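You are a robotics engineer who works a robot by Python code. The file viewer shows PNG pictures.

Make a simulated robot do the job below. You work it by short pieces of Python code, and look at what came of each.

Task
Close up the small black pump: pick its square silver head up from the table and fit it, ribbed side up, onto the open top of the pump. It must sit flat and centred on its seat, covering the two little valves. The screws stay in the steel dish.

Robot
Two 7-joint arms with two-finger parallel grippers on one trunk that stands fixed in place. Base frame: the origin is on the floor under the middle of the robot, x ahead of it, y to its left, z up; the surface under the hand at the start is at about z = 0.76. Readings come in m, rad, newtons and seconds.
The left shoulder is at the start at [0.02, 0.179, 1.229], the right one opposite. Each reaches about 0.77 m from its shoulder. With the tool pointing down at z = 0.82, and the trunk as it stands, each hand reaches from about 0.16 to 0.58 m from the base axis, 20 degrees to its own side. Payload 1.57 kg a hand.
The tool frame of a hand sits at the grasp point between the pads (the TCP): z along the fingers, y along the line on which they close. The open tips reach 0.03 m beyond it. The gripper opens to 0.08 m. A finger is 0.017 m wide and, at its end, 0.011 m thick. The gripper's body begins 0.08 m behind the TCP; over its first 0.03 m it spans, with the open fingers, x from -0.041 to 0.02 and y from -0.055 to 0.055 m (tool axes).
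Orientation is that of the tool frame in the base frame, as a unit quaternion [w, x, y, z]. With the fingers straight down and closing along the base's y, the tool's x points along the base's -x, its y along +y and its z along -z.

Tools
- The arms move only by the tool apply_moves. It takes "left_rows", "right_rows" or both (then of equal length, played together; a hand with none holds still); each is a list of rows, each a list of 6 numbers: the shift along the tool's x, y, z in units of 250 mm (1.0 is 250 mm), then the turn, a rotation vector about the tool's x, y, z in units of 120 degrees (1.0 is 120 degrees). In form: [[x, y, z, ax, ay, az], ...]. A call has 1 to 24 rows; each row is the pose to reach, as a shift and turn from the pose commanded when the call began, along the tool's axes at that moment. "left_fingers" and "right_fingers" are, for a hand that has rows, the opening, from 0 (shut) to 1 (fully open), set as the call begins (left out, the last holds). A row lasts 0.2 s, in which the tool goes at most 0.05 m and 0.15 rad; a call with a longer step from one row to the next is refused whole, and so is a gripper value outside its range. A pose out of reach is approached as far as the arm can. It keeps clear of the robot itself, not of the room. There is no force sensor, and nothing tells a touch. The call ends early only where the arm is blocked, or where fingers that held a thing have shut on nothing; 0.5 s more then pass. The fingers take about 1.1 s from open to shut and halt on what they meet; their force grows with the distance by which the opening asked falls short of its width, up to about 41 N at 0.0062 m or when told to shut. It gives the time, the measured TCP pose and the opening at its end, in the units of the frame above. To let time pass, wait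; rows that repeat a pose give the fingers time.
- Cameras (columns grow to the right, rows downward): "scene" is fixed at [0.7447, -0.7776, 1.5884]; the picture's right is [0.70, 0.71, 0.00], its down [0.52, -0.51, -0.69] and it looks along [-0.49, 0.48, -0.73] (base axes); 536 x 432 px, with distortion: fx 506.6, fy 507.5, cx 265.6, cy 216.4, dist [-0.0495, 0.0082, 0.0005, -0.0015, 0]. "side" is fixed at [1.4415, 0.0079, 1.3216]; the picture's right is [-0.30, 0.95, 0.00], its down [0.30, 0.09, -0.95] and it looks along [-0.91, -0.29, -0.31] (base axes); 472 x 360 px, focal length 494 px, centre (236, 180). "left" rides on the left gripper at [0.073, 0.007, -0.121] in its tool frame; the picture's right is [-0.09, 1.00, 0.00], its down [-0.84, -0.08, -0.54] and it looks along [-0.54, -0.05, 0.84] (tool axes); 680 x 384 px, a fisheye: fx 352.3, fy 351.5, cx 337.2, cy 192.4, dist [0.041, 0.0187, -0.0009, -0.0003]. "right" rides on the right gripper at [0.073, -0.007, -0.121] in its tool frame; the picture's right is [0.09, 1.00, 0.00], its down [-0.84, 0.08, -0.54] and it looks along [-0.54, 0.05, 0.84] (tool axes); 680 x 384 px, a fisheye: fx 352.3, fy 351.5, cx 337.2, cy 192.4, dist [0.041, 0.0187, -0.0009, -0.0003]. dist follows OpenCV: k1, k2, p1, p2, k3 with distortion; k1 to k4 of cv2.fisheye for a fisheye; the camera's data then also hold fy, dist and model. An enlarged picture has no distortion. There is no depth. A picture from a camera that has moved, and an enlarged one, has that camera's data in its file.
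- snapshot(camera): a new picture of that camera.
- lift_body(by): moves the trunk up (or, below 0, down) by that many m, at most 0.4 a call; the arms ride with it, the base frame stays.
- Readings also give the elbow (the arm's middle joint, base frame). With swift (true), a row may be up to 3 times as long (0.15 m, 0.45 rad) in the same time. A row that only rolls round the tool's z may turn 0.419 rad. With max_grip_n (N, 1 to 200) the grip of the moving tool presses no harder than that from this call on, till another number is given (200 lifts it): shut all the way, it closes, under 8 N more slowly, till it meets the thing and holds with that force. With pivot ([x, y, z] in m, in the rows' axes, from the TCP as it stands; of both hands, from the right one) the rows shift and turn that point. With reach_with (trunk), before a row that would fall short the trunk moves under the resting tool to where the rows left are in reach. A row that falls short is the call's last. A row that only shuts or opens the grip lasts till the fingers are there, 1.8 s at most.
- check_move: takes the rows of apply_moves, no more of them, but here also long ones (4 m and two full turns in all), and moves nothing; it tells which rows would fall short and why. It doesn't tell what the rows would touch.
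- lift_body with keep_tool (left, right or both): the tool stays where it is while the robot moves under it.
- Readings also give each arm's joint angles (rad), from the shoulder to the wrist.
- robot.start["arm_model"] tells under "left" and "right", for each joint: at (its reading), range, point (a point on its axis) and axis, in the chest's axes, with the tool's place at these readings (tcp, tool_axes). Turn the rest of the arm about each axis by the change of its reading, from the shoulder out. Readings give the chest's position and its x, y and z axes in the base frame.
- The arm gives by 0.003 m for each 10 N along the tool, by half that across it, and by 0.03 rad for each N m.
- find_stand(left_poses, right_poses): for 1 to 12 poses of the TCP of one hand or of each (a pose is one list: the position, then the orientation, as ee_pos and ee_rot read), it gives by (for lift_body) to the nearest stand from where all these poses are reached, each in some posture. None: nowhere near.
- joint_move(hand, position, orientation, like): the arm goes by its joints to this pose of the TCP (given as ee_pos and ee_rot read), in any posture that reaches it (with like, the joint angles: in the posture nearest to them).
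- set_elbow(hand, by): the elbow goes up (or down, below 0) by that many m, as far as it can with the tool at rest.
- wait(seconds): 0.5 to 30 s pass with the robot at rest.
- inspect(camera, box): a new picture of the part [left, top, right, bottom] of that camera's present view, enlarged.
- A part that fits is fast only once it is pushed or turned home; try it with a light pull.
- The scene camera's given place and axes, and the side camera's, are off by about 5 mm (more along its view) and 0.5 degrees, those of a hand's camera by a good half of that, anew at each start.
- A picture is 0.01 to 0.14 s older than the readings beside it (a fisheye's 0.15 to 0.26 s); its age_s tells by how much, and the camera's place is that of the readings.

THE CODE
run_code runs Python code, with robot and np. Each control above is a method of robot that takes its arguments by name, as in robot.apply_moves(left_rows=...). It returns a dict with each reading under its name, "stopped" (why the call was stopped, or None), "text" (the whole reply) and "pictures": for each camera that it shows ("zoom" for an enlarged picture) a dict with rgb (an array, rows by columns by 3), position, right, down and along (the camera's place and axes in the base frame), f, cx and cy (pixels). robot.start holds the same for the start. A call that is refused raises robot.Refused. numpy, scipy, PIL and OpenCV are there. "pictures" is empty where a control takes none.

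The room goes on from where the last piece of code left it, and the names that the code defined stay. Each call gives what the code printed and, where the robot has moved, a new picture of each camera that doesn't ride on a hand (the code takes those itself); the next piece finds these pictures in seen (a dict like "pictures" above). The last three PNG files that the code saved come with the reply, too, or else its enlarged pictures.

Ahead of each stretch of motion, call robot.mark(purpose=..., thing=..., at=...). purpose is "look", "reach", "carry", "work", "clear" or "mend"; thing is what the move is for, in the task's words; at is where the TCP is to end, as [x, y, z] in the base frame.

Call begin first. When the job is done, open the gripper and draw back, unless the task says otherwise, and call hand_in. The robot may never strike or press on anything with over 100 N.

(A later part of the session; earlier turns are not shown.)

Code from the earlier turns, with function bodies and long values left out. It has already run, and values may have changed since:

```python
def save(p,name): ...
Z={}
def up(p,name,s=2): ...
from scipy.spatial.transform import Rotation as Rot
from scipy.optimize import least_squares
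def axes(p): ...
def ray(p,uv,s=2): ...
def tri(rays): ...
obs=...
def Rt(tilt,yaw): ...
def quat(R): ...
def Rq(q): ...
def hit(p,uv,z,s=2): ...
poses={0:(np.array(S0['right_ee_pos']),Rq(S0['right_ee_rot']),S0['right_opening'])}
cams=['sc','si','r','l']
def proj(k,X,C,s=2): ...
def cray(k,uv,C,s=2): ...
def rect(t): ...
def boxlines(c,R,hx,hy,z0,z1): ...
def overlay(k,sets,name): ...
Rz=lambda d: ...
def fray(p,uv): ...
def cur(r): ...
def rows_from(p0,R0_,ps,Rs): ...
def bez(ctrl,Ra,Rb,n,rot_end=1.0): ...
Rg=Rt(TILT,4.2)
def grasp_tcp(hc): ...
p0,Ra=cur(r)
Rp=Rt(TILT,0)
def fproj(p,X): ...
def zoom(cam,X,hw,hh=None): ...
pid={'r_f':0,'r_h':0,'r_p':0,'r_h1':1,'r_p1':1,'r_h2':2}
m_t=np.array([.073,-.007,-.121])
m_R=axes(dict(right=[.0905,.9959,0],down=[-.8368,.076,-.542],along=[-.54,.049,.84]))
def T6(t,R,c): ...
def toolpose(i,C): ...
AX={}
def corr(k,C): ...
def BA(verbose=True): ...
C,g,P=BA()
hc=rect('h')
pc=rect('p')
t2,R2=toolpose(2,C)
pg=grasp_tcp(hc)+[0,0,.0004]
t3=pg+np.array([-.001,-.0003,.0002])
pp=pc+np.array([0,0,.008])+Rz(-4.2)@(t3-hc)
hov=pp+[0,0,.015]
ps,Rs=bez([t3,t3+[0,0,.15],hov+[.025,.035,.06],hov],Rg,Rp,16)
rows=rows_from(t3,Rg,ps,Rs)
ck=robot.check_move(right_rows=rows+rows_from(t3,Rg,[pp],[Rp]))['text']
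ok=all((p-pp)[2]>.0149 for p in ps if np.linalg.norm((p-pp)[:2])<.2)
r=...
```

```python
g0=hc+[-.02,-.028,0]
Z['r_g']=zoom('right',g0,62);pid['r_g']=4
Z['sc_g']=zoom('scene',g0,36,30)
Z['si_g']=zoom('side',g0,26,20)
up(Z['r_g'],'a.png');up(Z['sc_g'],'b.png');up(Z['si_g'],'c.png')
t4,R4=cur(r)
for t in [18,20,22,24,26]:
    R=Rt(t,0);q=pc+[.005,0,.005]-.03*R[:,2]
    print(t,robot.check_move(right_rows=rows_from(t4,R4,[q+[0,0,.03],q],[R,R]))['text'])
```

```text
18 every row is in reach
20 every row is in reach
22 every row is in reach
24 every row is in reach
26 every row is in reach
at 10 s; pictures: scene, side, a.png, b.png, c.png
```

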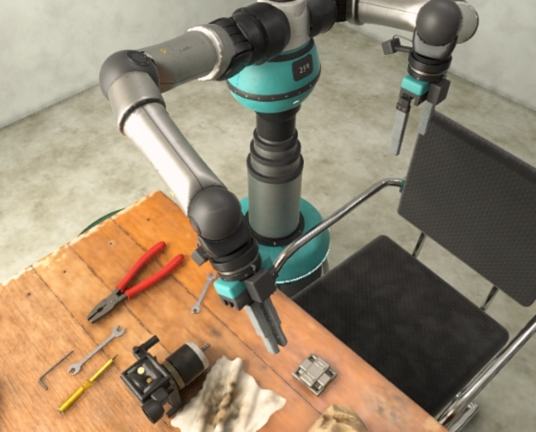

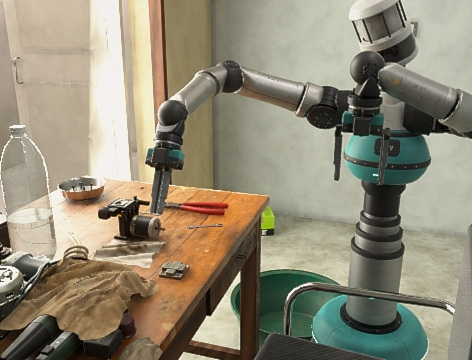

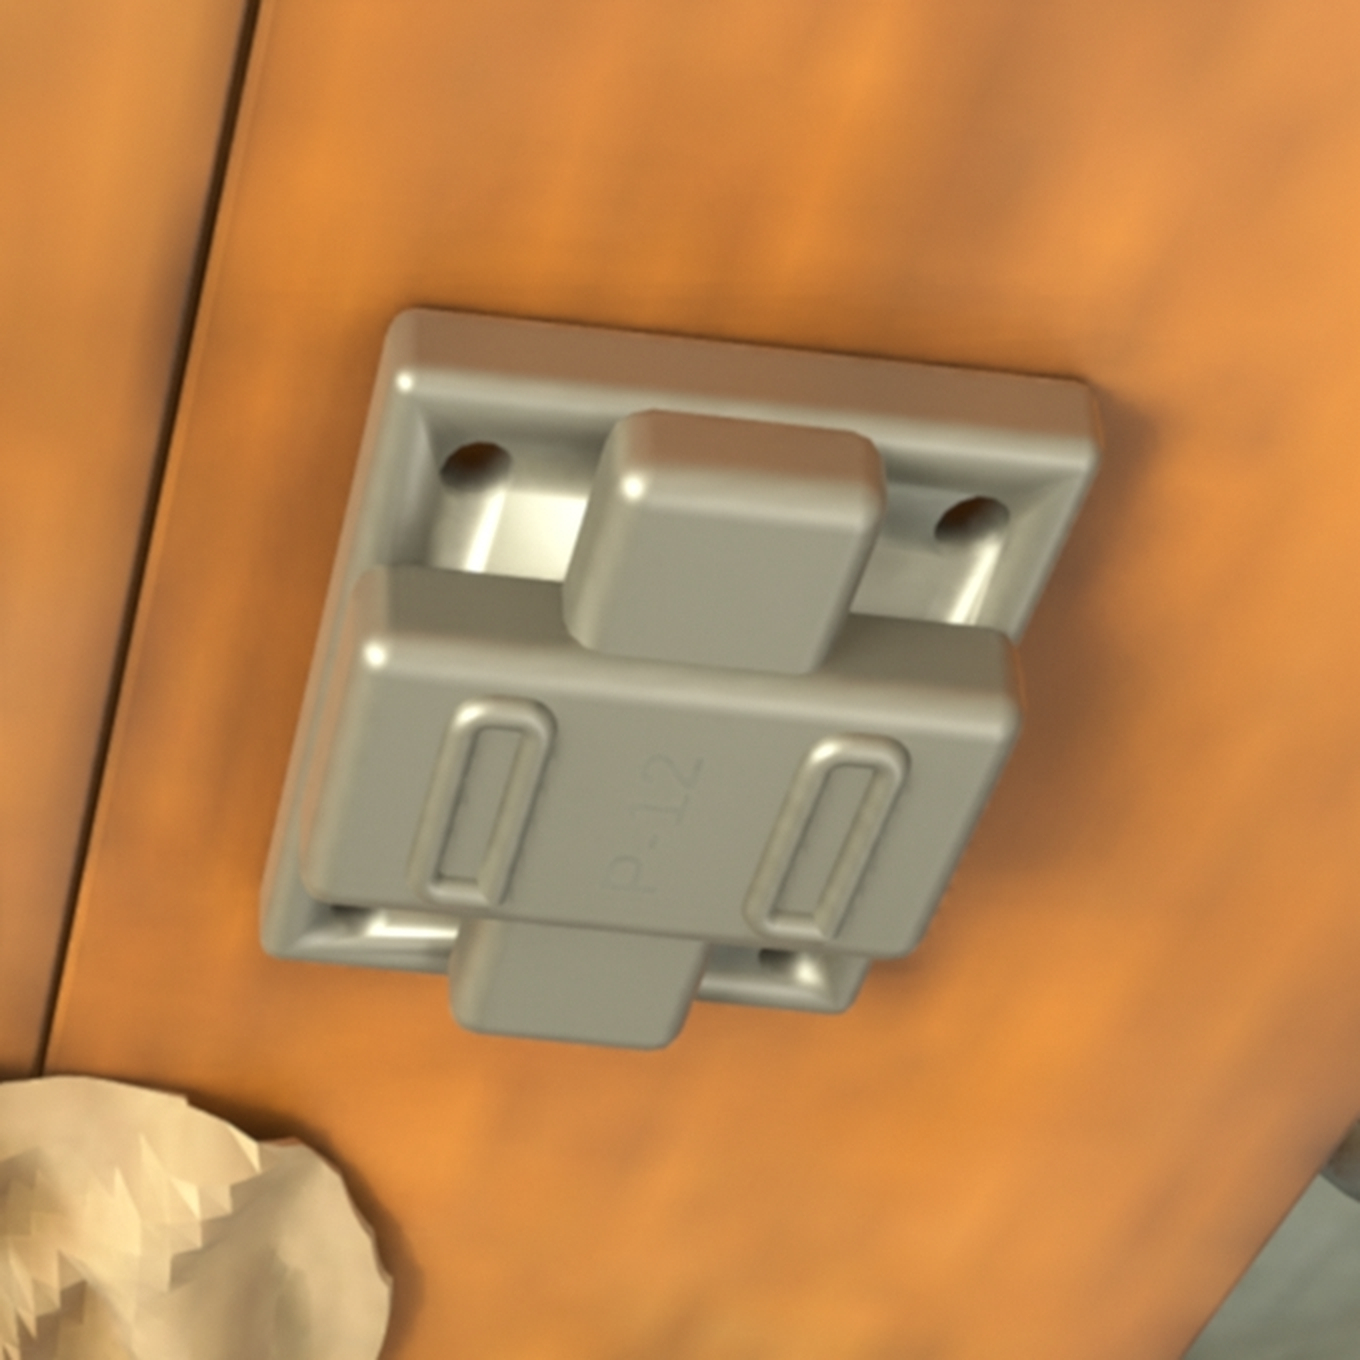

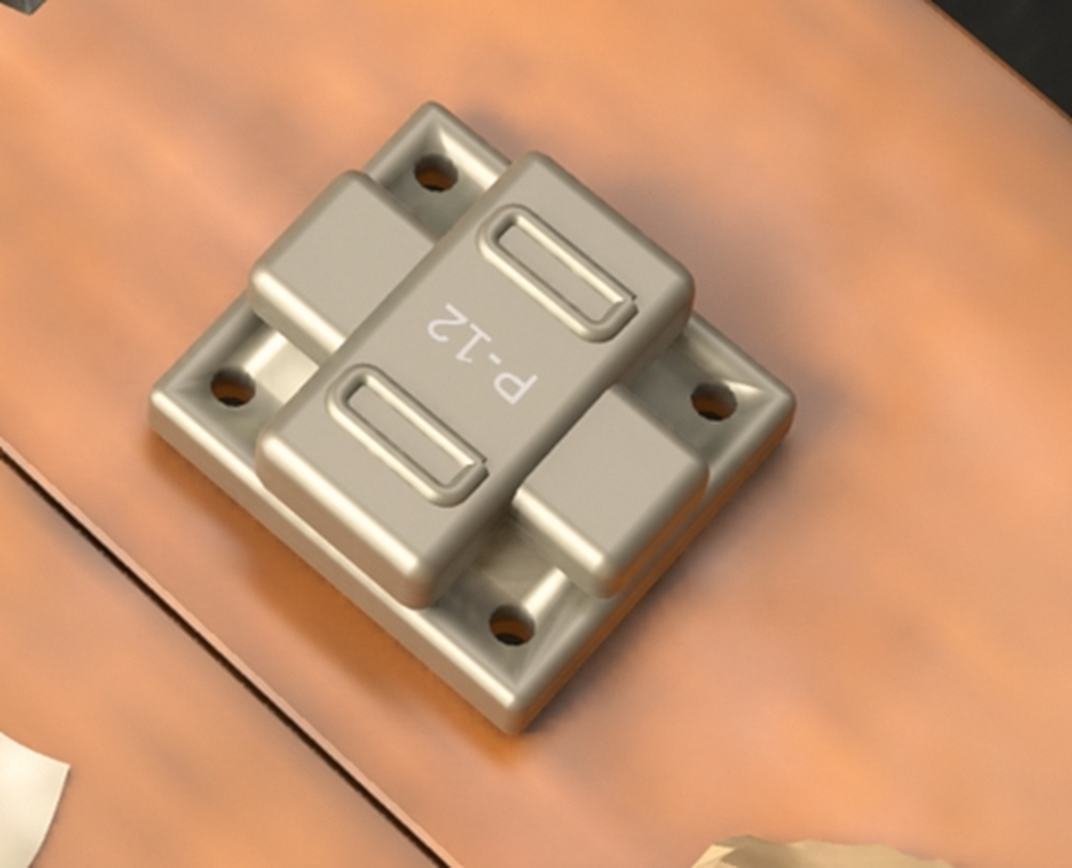

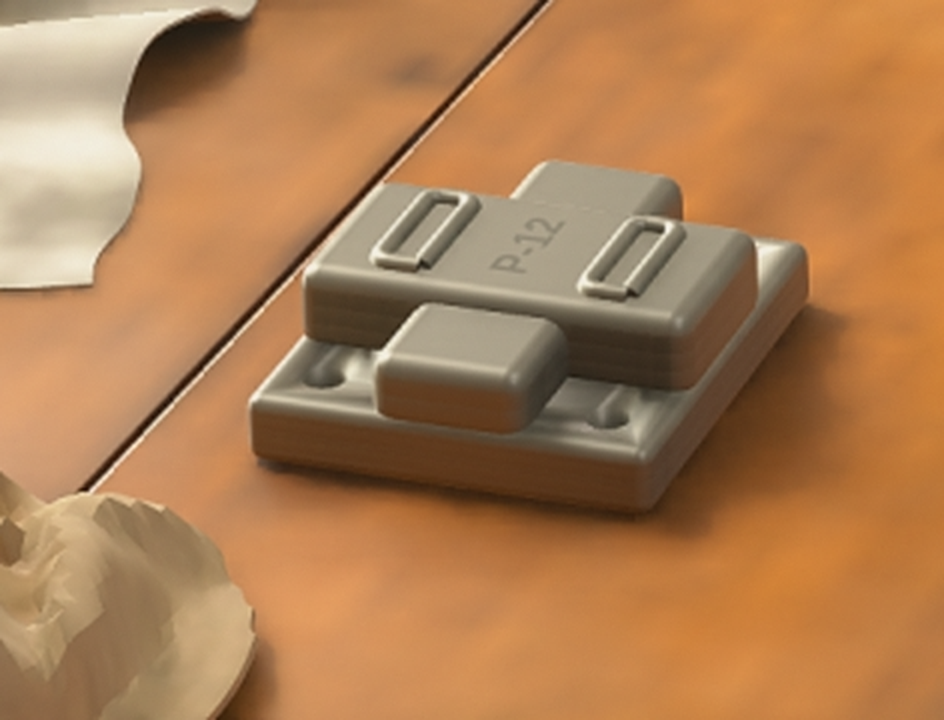

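```python
obs['r_g']=dict(g0=(476,467),g1=(972,521))
obs['sc_g']=dict(g0=(232,388),g1=(436,173),g2=(714,402),g3=(511,626))
obs['si_g']=dict(g3=(325,377),g2=(608,417))
obs['r_h3']=dict(f0=(398,445),f1=(1003,502))
obs['sc_h3']=dict(f1=(443,258),f2=(700,450),f3=(536,652))
obs['si_h3']=dict(f3=(332,451),f2=(591,483))
P.update({'f%d'%i:P['h%d'%i] for i in range(4)})
obs['r_h3']['h0']=obs['r_h3'].pop('f0') if False else obs['r_h3']['f0'];obs['r_h3'].pop('h0');obs['r_h3'].pop('f0')
C,g,P=BA();hc=rect('h');pc=rect('p');gc=rect('g')
for i in (1,2,3):print(P['f%d'%i]-P['h%d'%i])
t3,R3=toolpose(3,C);print('first grip: low corner rel. plate top',t3+R3@[.0085,0,.03]-hc,'high corner',t3+R3@[-.0085,0,.03]-hc)
```

```text
r_h max 1.3; l_h max 1.7; sc_h max 1.3; si_h max 2.0; r_p max 1.3; sc_p max 0.9; si_p max 2.9; r_f max 3.2; sc_f max 1.3; si_f max 2.7; r_h2 max 2.2; sc_h2 max 2.5; si_h2 max 2.9; r_h1 max 0.5; r_p1 max 0.7; r_g max 0.0; sc_g max 0.5; si_g max 0.4; r_h3 max 0.1; sc_h3 max 0.4; si_h3 max 0.4; 
cost 29.38602376458204 g [-0.0004  0.001   0.0002]
sc [ 0.0061  0.0025  0.0085 -0.0045 -0.0009 -0.0045]
si [-0.0038  0.0001 -0.0039 -0.0036 -0.001  -0.0026]
r [ 0.      0.0019 -0.0053  0.0011 -0.0024 -0.0013]
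l [-0.0018  0.0005 -0.0035 -0.0014 -0.0032  0.0005]
t0 [-0.0004 -0.0001  0.0001  0.0003 -0.0002 -0.0004]
t2 [-0.0002  0.0007 -0.0005  0.0006 -0.0017  0.0007]
t1 [ 0.0006  0.0001  0.0003  0.0002  0.0023 -0.0006]
t3 [ 0.0001 -0.0003  0.0001  0.0001 -0.     -0.0001]
t4 [ 0. -0. -0.  0.  0. -0.]
h [ 0.5487 -0.4062  0.7674] ex [0.0432 0.0032 0.0005] ey [-0.0027  0.038   0.    ] yaw 4.249771047632115 4.095384625421308
p [ 0.3674 -0.6567  0.8475] ex [ 0.0431 -0.0001  0.0002] ey [-0.0001  0.0381 -0.0001] yaw -0.10447571057058416 0.15532522499246876
g [ 0.5261 -0.4344  0.7669] ex [0.0434 0.0013 0.001 ] ey [-0.0015  0.0382  0.0001] yaw 1.7024848395190704 2.2806619601360993
[ 0.0003 -0.0007  0.001 ]
[ 0.0001 -0.0005 -0.0002]
[ 0.0001 -0.0005  0.    ]
first grip: low corner rel. plate top [-0.0033 -0.0011 -0.005 ] high corner [0.0114 0.     0.0035]
at 10 s; pictures: none, as the robot has not moved
```

```python
TILT=20;gy=2.0;gc=np.array([gc[0],gc[1],.7673])
Rg=Rt(TILT,gy);Rp=Rt(TILT,0)
pg=gc+Rz(gy)@np.array([.003,0,-.008+.0012+.0085*np.sin(np.radians(TILT))])-.03*Rg[:,2]
pp=pc+np.array([0,0,.008])+Rz(-gy)@(pg-gc);hov=pp+[0,0,.015]
t4,R4=toolpose(4,C)
ps,Rs=bez([t4,pg+[-.005,0,.09],pg+[0,0,.06],pg],R4,Rg,11,.75)
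rows=rows_from(t4,R4,ps,Rs)
ps2,Rs2=bez([pg,pg+[0,0,.15],hov+[.025,.035,.05],hov],Rg,Rp,10)
ck=robot.check_move(right_rows=rows+rows_from(t4,R4,ps2,Rs2)+rows_from(t4,R4,[pp+[.003,-.003,-.002]],[Rp]))['text'];print(ck)
if 'every row' in ck:
    robot.mark(purpose='mend',thing='square silver pump head',at=pg.tolist())
    r=robot.apply_moves(right_rows=rows,right_fingers=1);print(r['text']);print(cur(r)[0]-pg,Rot.from_matrix(cur(r)[1]@Rg.T).as_rotvec())
    poses[5]=(*cur(r),r['right_opening'])
    Z['r_g5']=robot.inspect(camera='right',box=[215,50,465,240])['pictures']['zoom'];pid['r_g5']=5
    Z['sc_g5']=zoom('scene',gc+[0,0,.005],42,34)
    Z['si_g5']=zoom('side',gc+[0,0,.005],30,23)
    up(Z['r_g5'],'a.png');up(Z['sc_g5'],'b.png');up(Z['si_g5'],'c.png')
```

```text
every row is in reach
time: 13.1
left_ee_pos: [0.3975, -0.0511, 1.0092]
left_ee_rot: [0.001, 0.0, 1.0, -0.001]
left_opening: 0.0801
left_joint angles: [1.682, 0.096, -1.19, 1.386, 1.613, -1.976, 1.319]
left_elbow: [0.3082, 0.1813, 1.1121]
right_ee_pos: [0.519, -0.4358, 0.7927]
right_ee_rot: [0.173, -0.018, 0.985, 0.005]
right_opening: 0.0802
right_joint angles: [-1.162, 2.332, 0.326, 1.11, 2.491, -0.618, -0.269]
right_elbow: [0.2201, -0.3854, 1.1285]
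right joints allow a turn about the tool's z of: [3.491, -2.618]
trunk travel left (down, up): [-0.122, 0.448]
chest position: [-0.0005, 0.0011, 1.0686]
chest axes: [[1.0, 0.0, 0.0], [0.0, 1.0, 0.0], [0.0, 0.0, 1.0]]
[ 0.0002 -0.0011  0.0011] [0.0036 0.0014 0.0023]
at 13 s; pictures: scene, side, a.png, b.png, c.png
```

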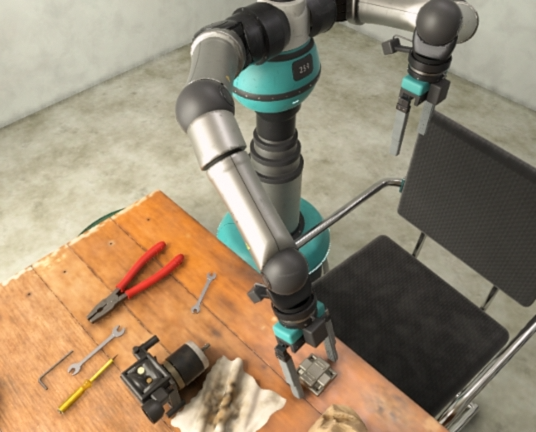

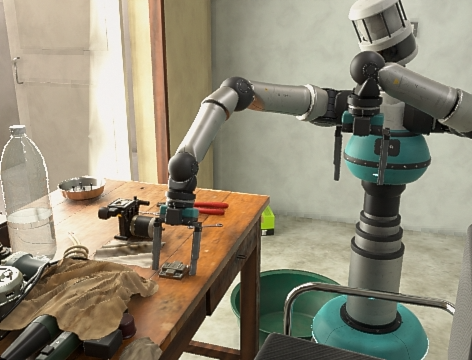

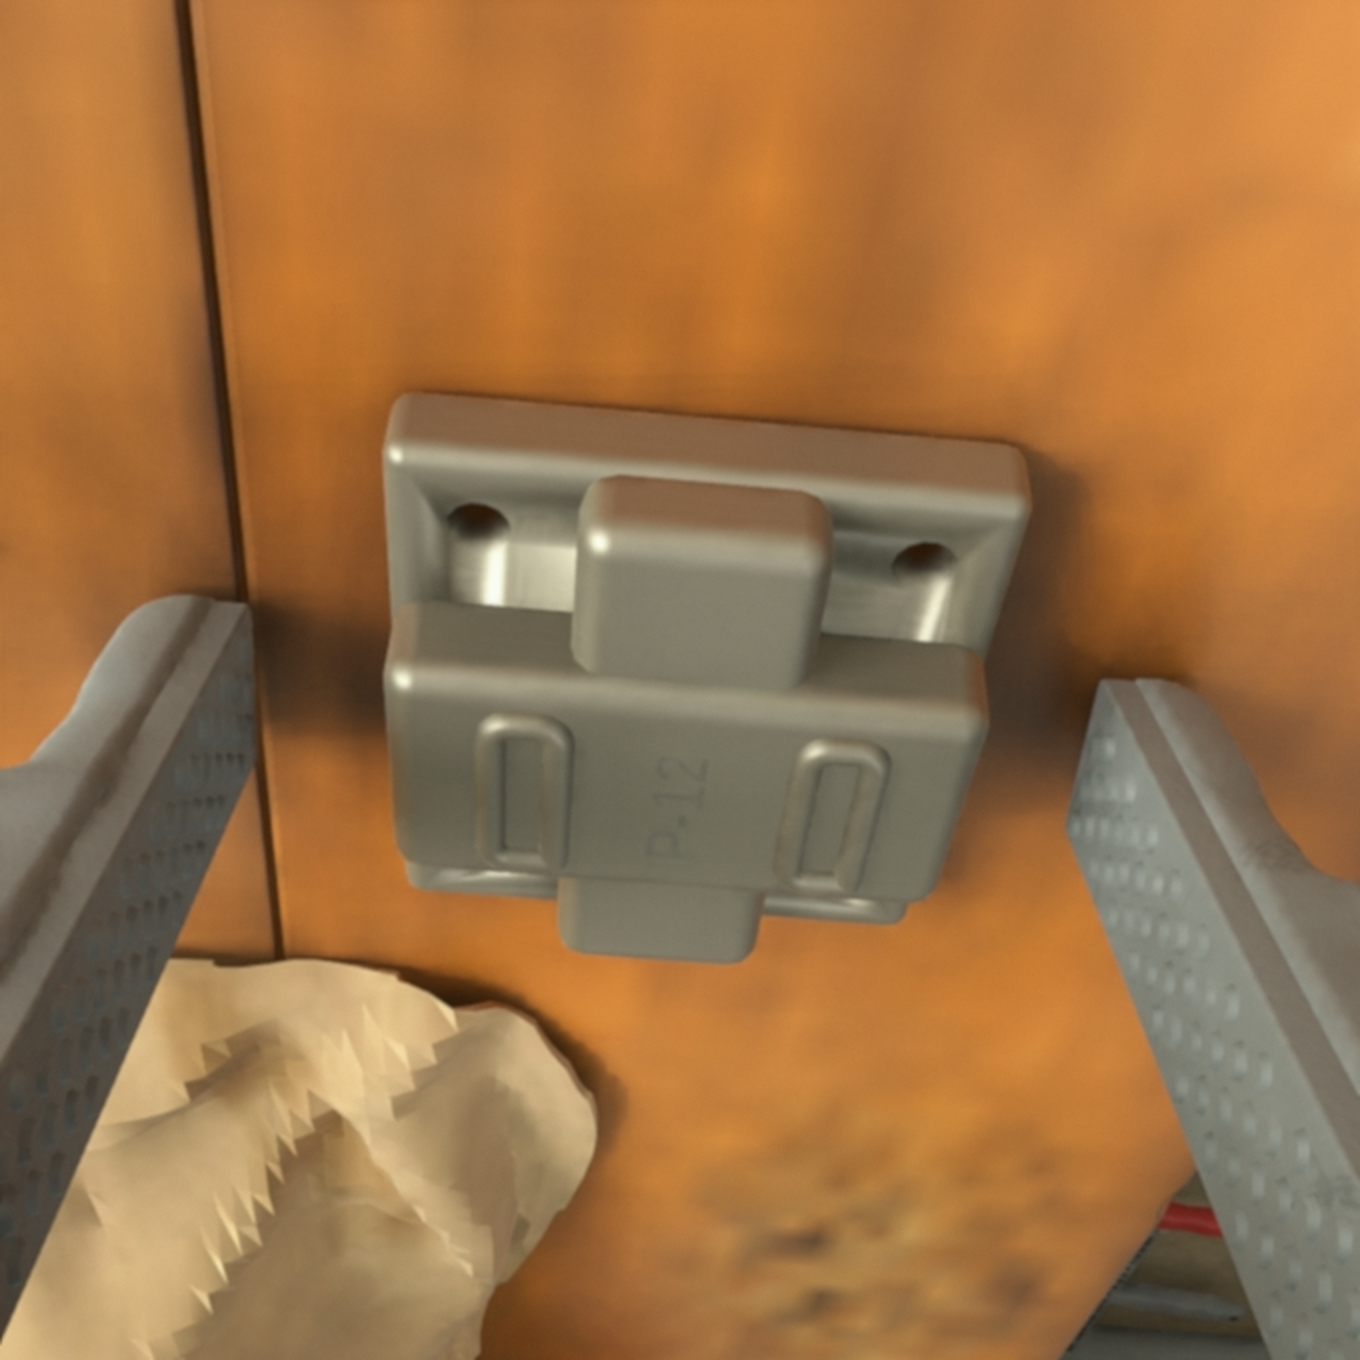

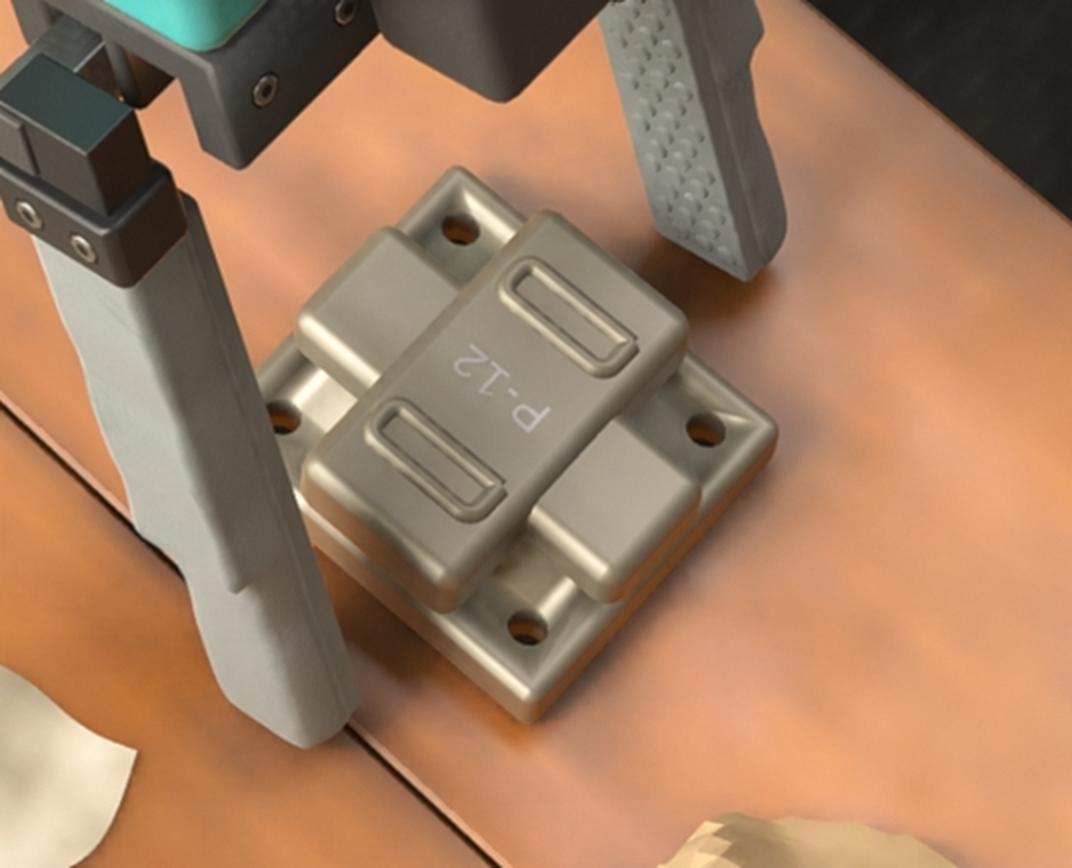

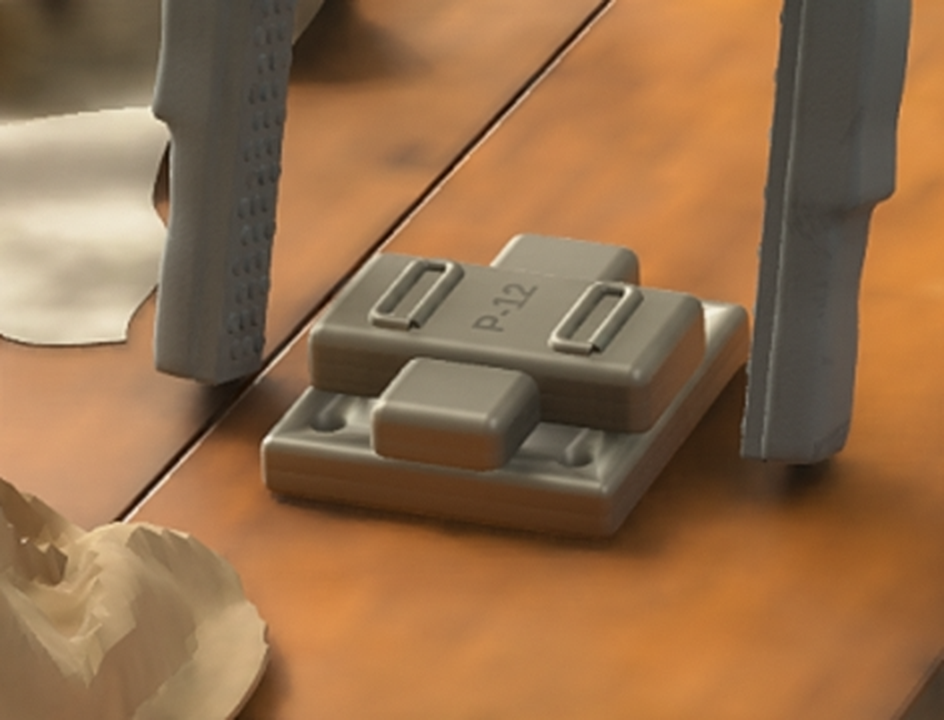

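```python
obs['r_g5']=dict(g0=(479,523),g1=(924,561),A5=(247,604),B5=(255,755),C5=(1101,680),D5=(1065,827))
obs['sc_g5']=dict(g1=(460,230),g2=(706,432),g3=(527,629),B5=(358,705),C5=(657,233),D5=(745,282))
obs['si_g5']=dict(g3=(327,421),g2=(575,457),A5=(260,373),D5=(740,458))
C,g,P=BA();pc=rect('p');gc=rect('g')
t5,R5=toolpose(5,C);print('low corner rel. plate top',t5+R5@[.0085,0,.03]-gc,'high corner',t5+R5@[-.0085,0,.03]-gc,Rot.from_matrix(R5@Rg.T).as_rotvec())
```

```text
r_h max 1.3; l_h max 1.4; sc_h max 1.4; si_h max 2.2; r_p max 1.3; sc_p max 1.0; si_p max 2.9; r_f max 4.3; sc_f max 1.5; si_f max 2.3; r_h2 max 2.6; sc_h2 max 2.5; si_h2 max 2.8; r_h1 max 0.4; r_p1 max 0.7; r_g max 0.4; sc_g max 0.8; si_g max 0.9; r_h3 max 0.1; sc_h3 max 0.7; si_h3 max 0.6; r_g5 max 3.2; sc_g5 max 2.3; si_g5 max 2.7; 
cost 38.94445387311443 g [-0.0004  0.0009  0.0002]
sc [ 0.0065  0.0011  0.0099 -0.0059 -0.0016 -0.0038]
si [-0.003   0.0007 -0.0012 -0.0028 -0.0019 -0.0012]
r [ 0.0002  0.0019 -0.0051  0.0011 -0.0032 -0.0027]
l [-0.0022  0.0004 -0.0037 -0.0013 -0.0038  0.0004]
t0 [-0.0004 -0.0001 -0.0001  0.0004  0.0001  0.    ]
t2 [-0.0002  0.0005 -0.0014  0.0009 -0.0016  0.0005]
t1 [ 0.0007 -0.0001  0.      0.0009  0.0021 -0.0003]
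t3 [ 0.0001 -0.0004  0.0001  0.0001 -0.     -0.0001]
t4 [-0.0001  0.0001  0.0001 -0.     -0.0002  0.0006]
t5 [-0.0001  0.0003  0.0013 -0.0022 -0.0005  0.0008]
p [ 0.3673 -0.6565  0.8487] ex [ 0.043  -0.0001  0.0002] ey [-0.0001  0.038  -0.0001] yaw -0.08717091862020876 0.166810981905777
g [ 0.5257 -0.4347  0.7679] ex [0.0433 0.0013 0.001 ] ey [-0.0015  0.0381  0.0001] yaw 1.7740353483877231 2.3033241415625465
low corner rel. plate top [-0.0039 -0.0005 -0.0075] high corner [ 0.012   0.     -0.0017] [0.0059 0.001  0.0023]
at 13 s; pictures: none, as the robot has not moved
```

```python
robot.mark(purpose='mend',thing='square silver pump head',at=pg.tolist())
r=robot.apply_moves(right_rows=[[0]*6],right_fingers=0,max_grip_n=200);print(r['stopped'],r['right_opening'],r['right_ee_pos'],r['time'])
poses[6]=(*cur(r),r['right_opening'])
Z['r_g6']=robot.inspect(camera='right',box=[245,70,435,230])['pictures']['zoom'];pid['r_g6']=6
robot.mark(purpose='carry',thing='square silver pump head',at=pp.tolist())
lift=pg+[0,0,.015]
ps,Rs=bez([pg,lift],Rg,Rg,3)
r=robot.apply_moves(right_rows=rows_from(pg,Rg,ps,Rs));print(r['stopped'],r['right_opening'],r['right_ee_pos'],r['time'])
Z['r_g7']=robot.inspect(camera='right',box=[245,70,435,230])['pictures']['zoom']
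Z['si_g7']=zoom('side',gc+[0,0,.015],30,23)
up(Z['r_g6'],'a.png');up(Z['r_g7'],'b.png');up(Z['si_g7'],'c.png')
```

```text
None 0.053 [0.5192, -0.4358, 0.7928] 14.2
None 0.053 [0.5192, -0.435, 0.8069] 15.2
at 15 s; pictures: scene, side, a.png, b.png, c.png
```

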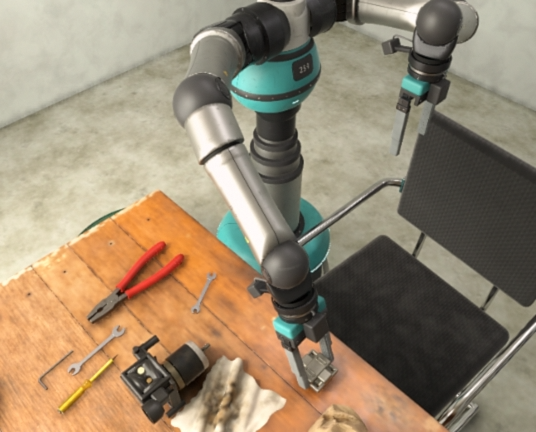

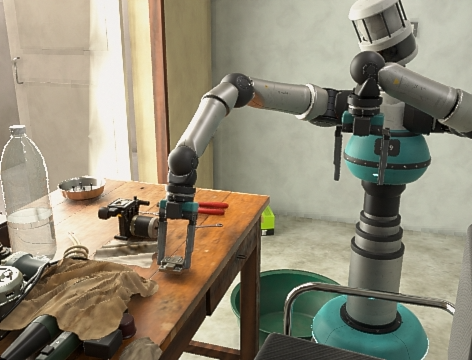

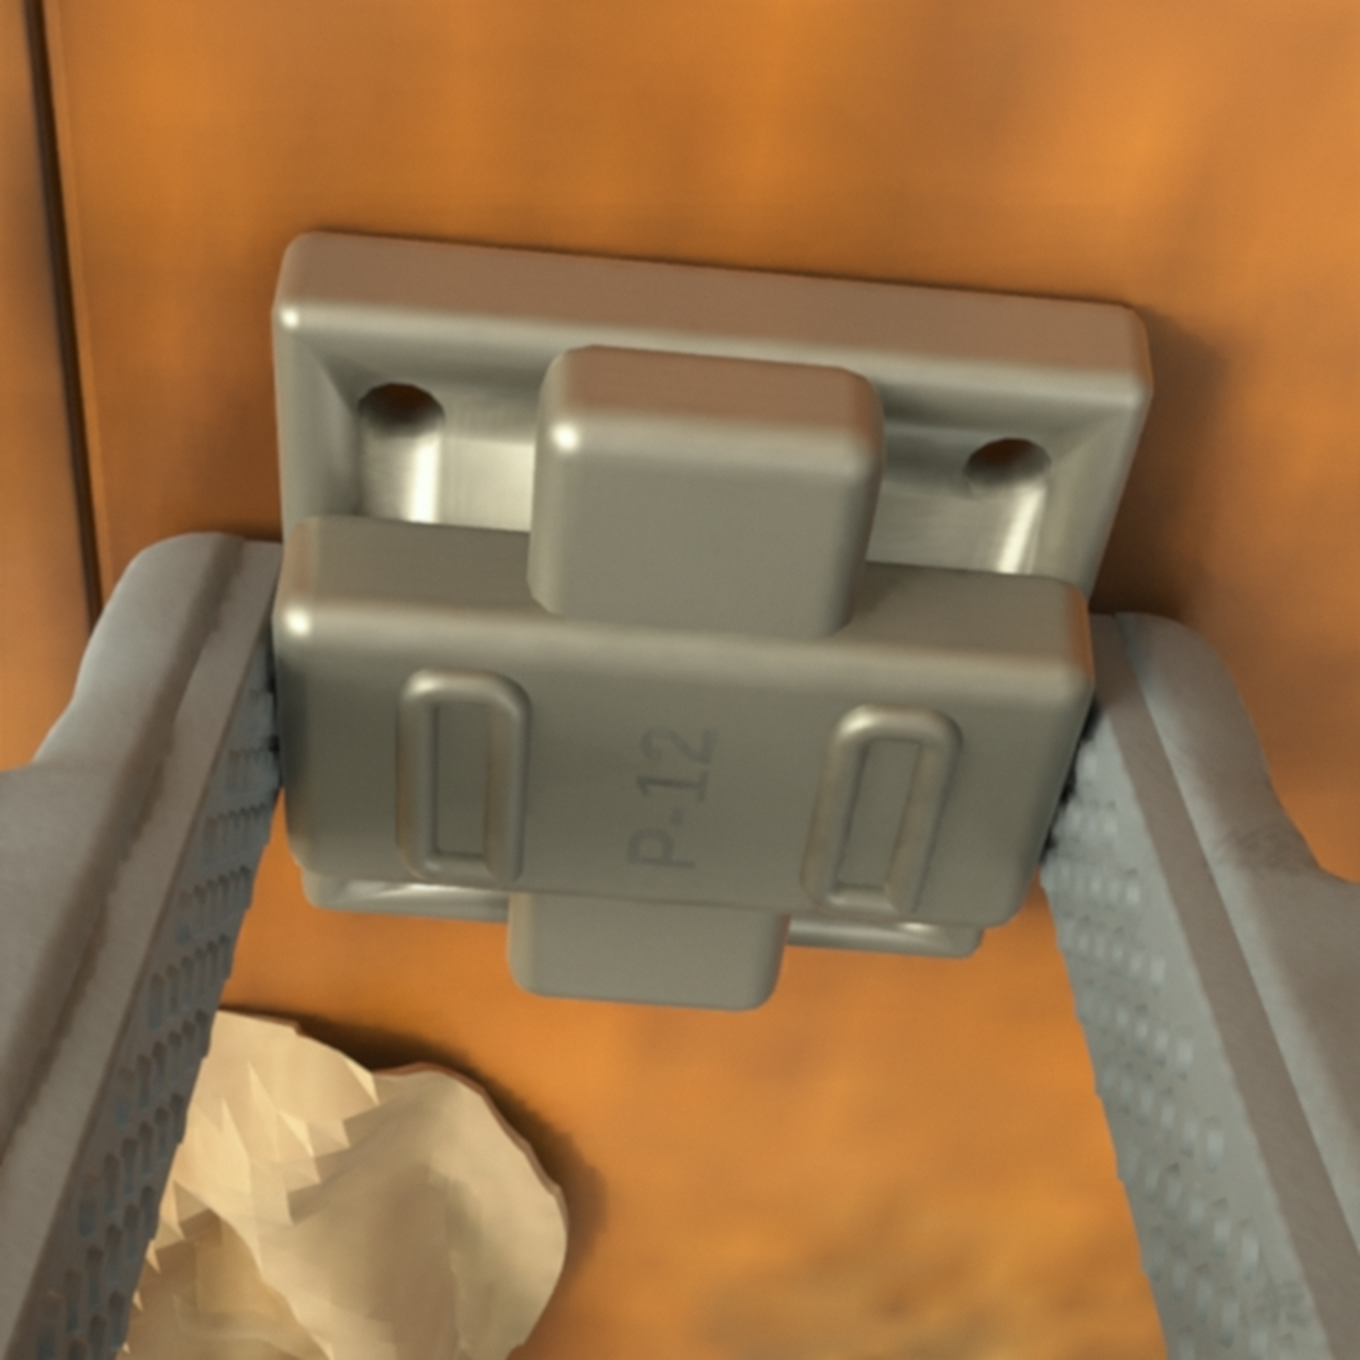

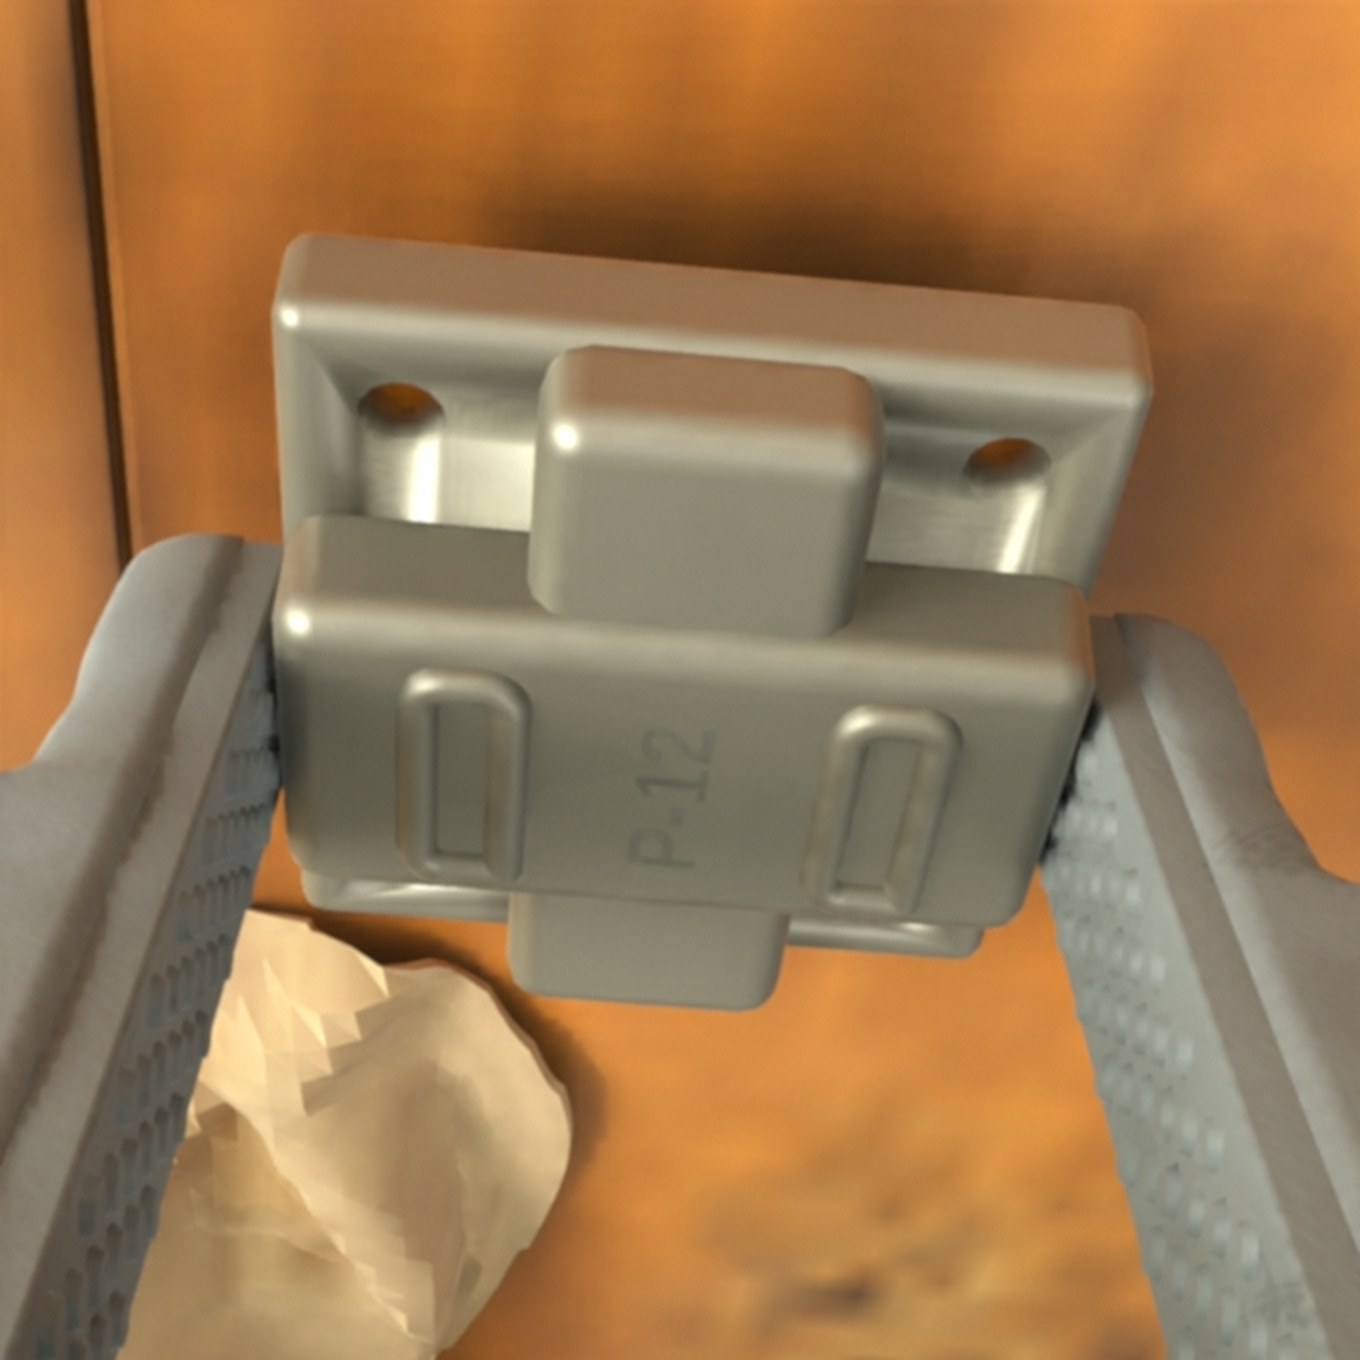

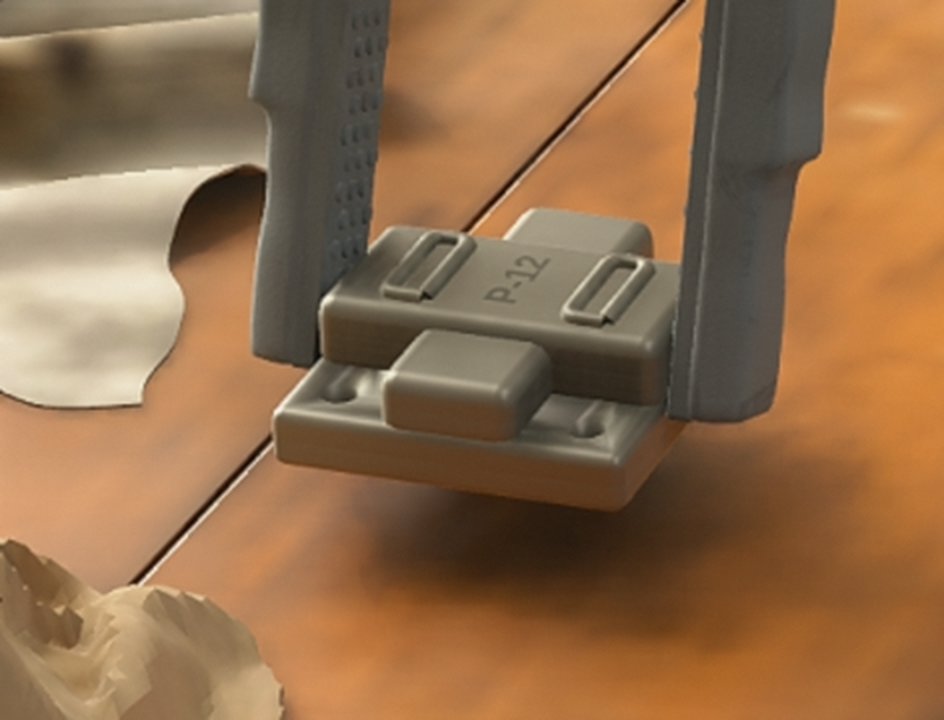

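```python
pp=pc+np.array([0,0,.008])+Rz(-gy)@(t5-gc);hov=pp+[0,0,.013]
ps,Rs=bez([lift,lift+[0,0,.13],hov+[.025,.035,.045],hov],Rg,Rp,19)
print(min((p-pp)[2] for p in ps if .03<np.linalg.norm((p-pp)[:2])<.2))
rows=rows_from(lift,Rg,ps,Rs)
ck=robot.check_move(right_rows=rows)['text'];print(ck)
if 'every row' in ck:
    robot.mark(purpose='carry',thing='square silver pump head',at=pp.tolist())
    r=robot.apply_moves(right_rows=rows);print(r['text']);print(cur(r)[0]-hov,Rot.from_matrix(cur(r)[1]@Rp.T).as_rotvec())
    poses[8]=(*cur(r),r['right_opening'])
    Z['r_8']=robot.inspect(camera='right',box=[245,40,435,200])['pictures']['zoom'];pid['r_8']=8
    Z['sc_8']=zoom('scene',pc+[0,0,.012],42,34)
    Z['si_8']=zoom('side',pc+[0,0,.012],30,23)
    up(Z['r_8'],'a.png');up(Z['sc_8'],'b.png');up(Z['si_8'],'c.png')
```

```text
0.02988447700838881
every row is in reach
time: 19.2
left_ee_pos: [0.3976, -0.0511, 1.0092]
left_ee_rot: [0.001, 0.0, 1.0, -0.001]
left_opening: 0.0801
left_joint angles: [1.682, 0.096, -1.189, 1.386, 1.614, -1.976, 1.319]
left_elbow: [0.3082, 0.1813, 1.1121]
right_ee_pos: [0.3628, -0.6568, 0.8924]
right_ee_rot: [0.173, 0.0, 0.985, 0.0]
right_opening: 0.053
right_joint angles: [-0.853, 1.899, 0.309, 0.653, 2.423, -1.175, -0.848]
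right_elbow: [0.1155, -0.4509, 1.1159]
right joints allow a turn about the tool's z of: [3.84, -2.094]
trunk travel left (down, up): [-0.122, 0.448]
chest position: [-0.0004, 0.001, 1.0682]
chest axes: [[1.0, 0.0, -0.0001], [0.0, 1.0, 0.0001], [0.0001, -0.0001, 1.0]]
[ 0.0017  0.0002 -0.0009] [0.     0.0013 0.    ]
at 19 s; pictures: scene, side, a.png, b.png, c.png
```

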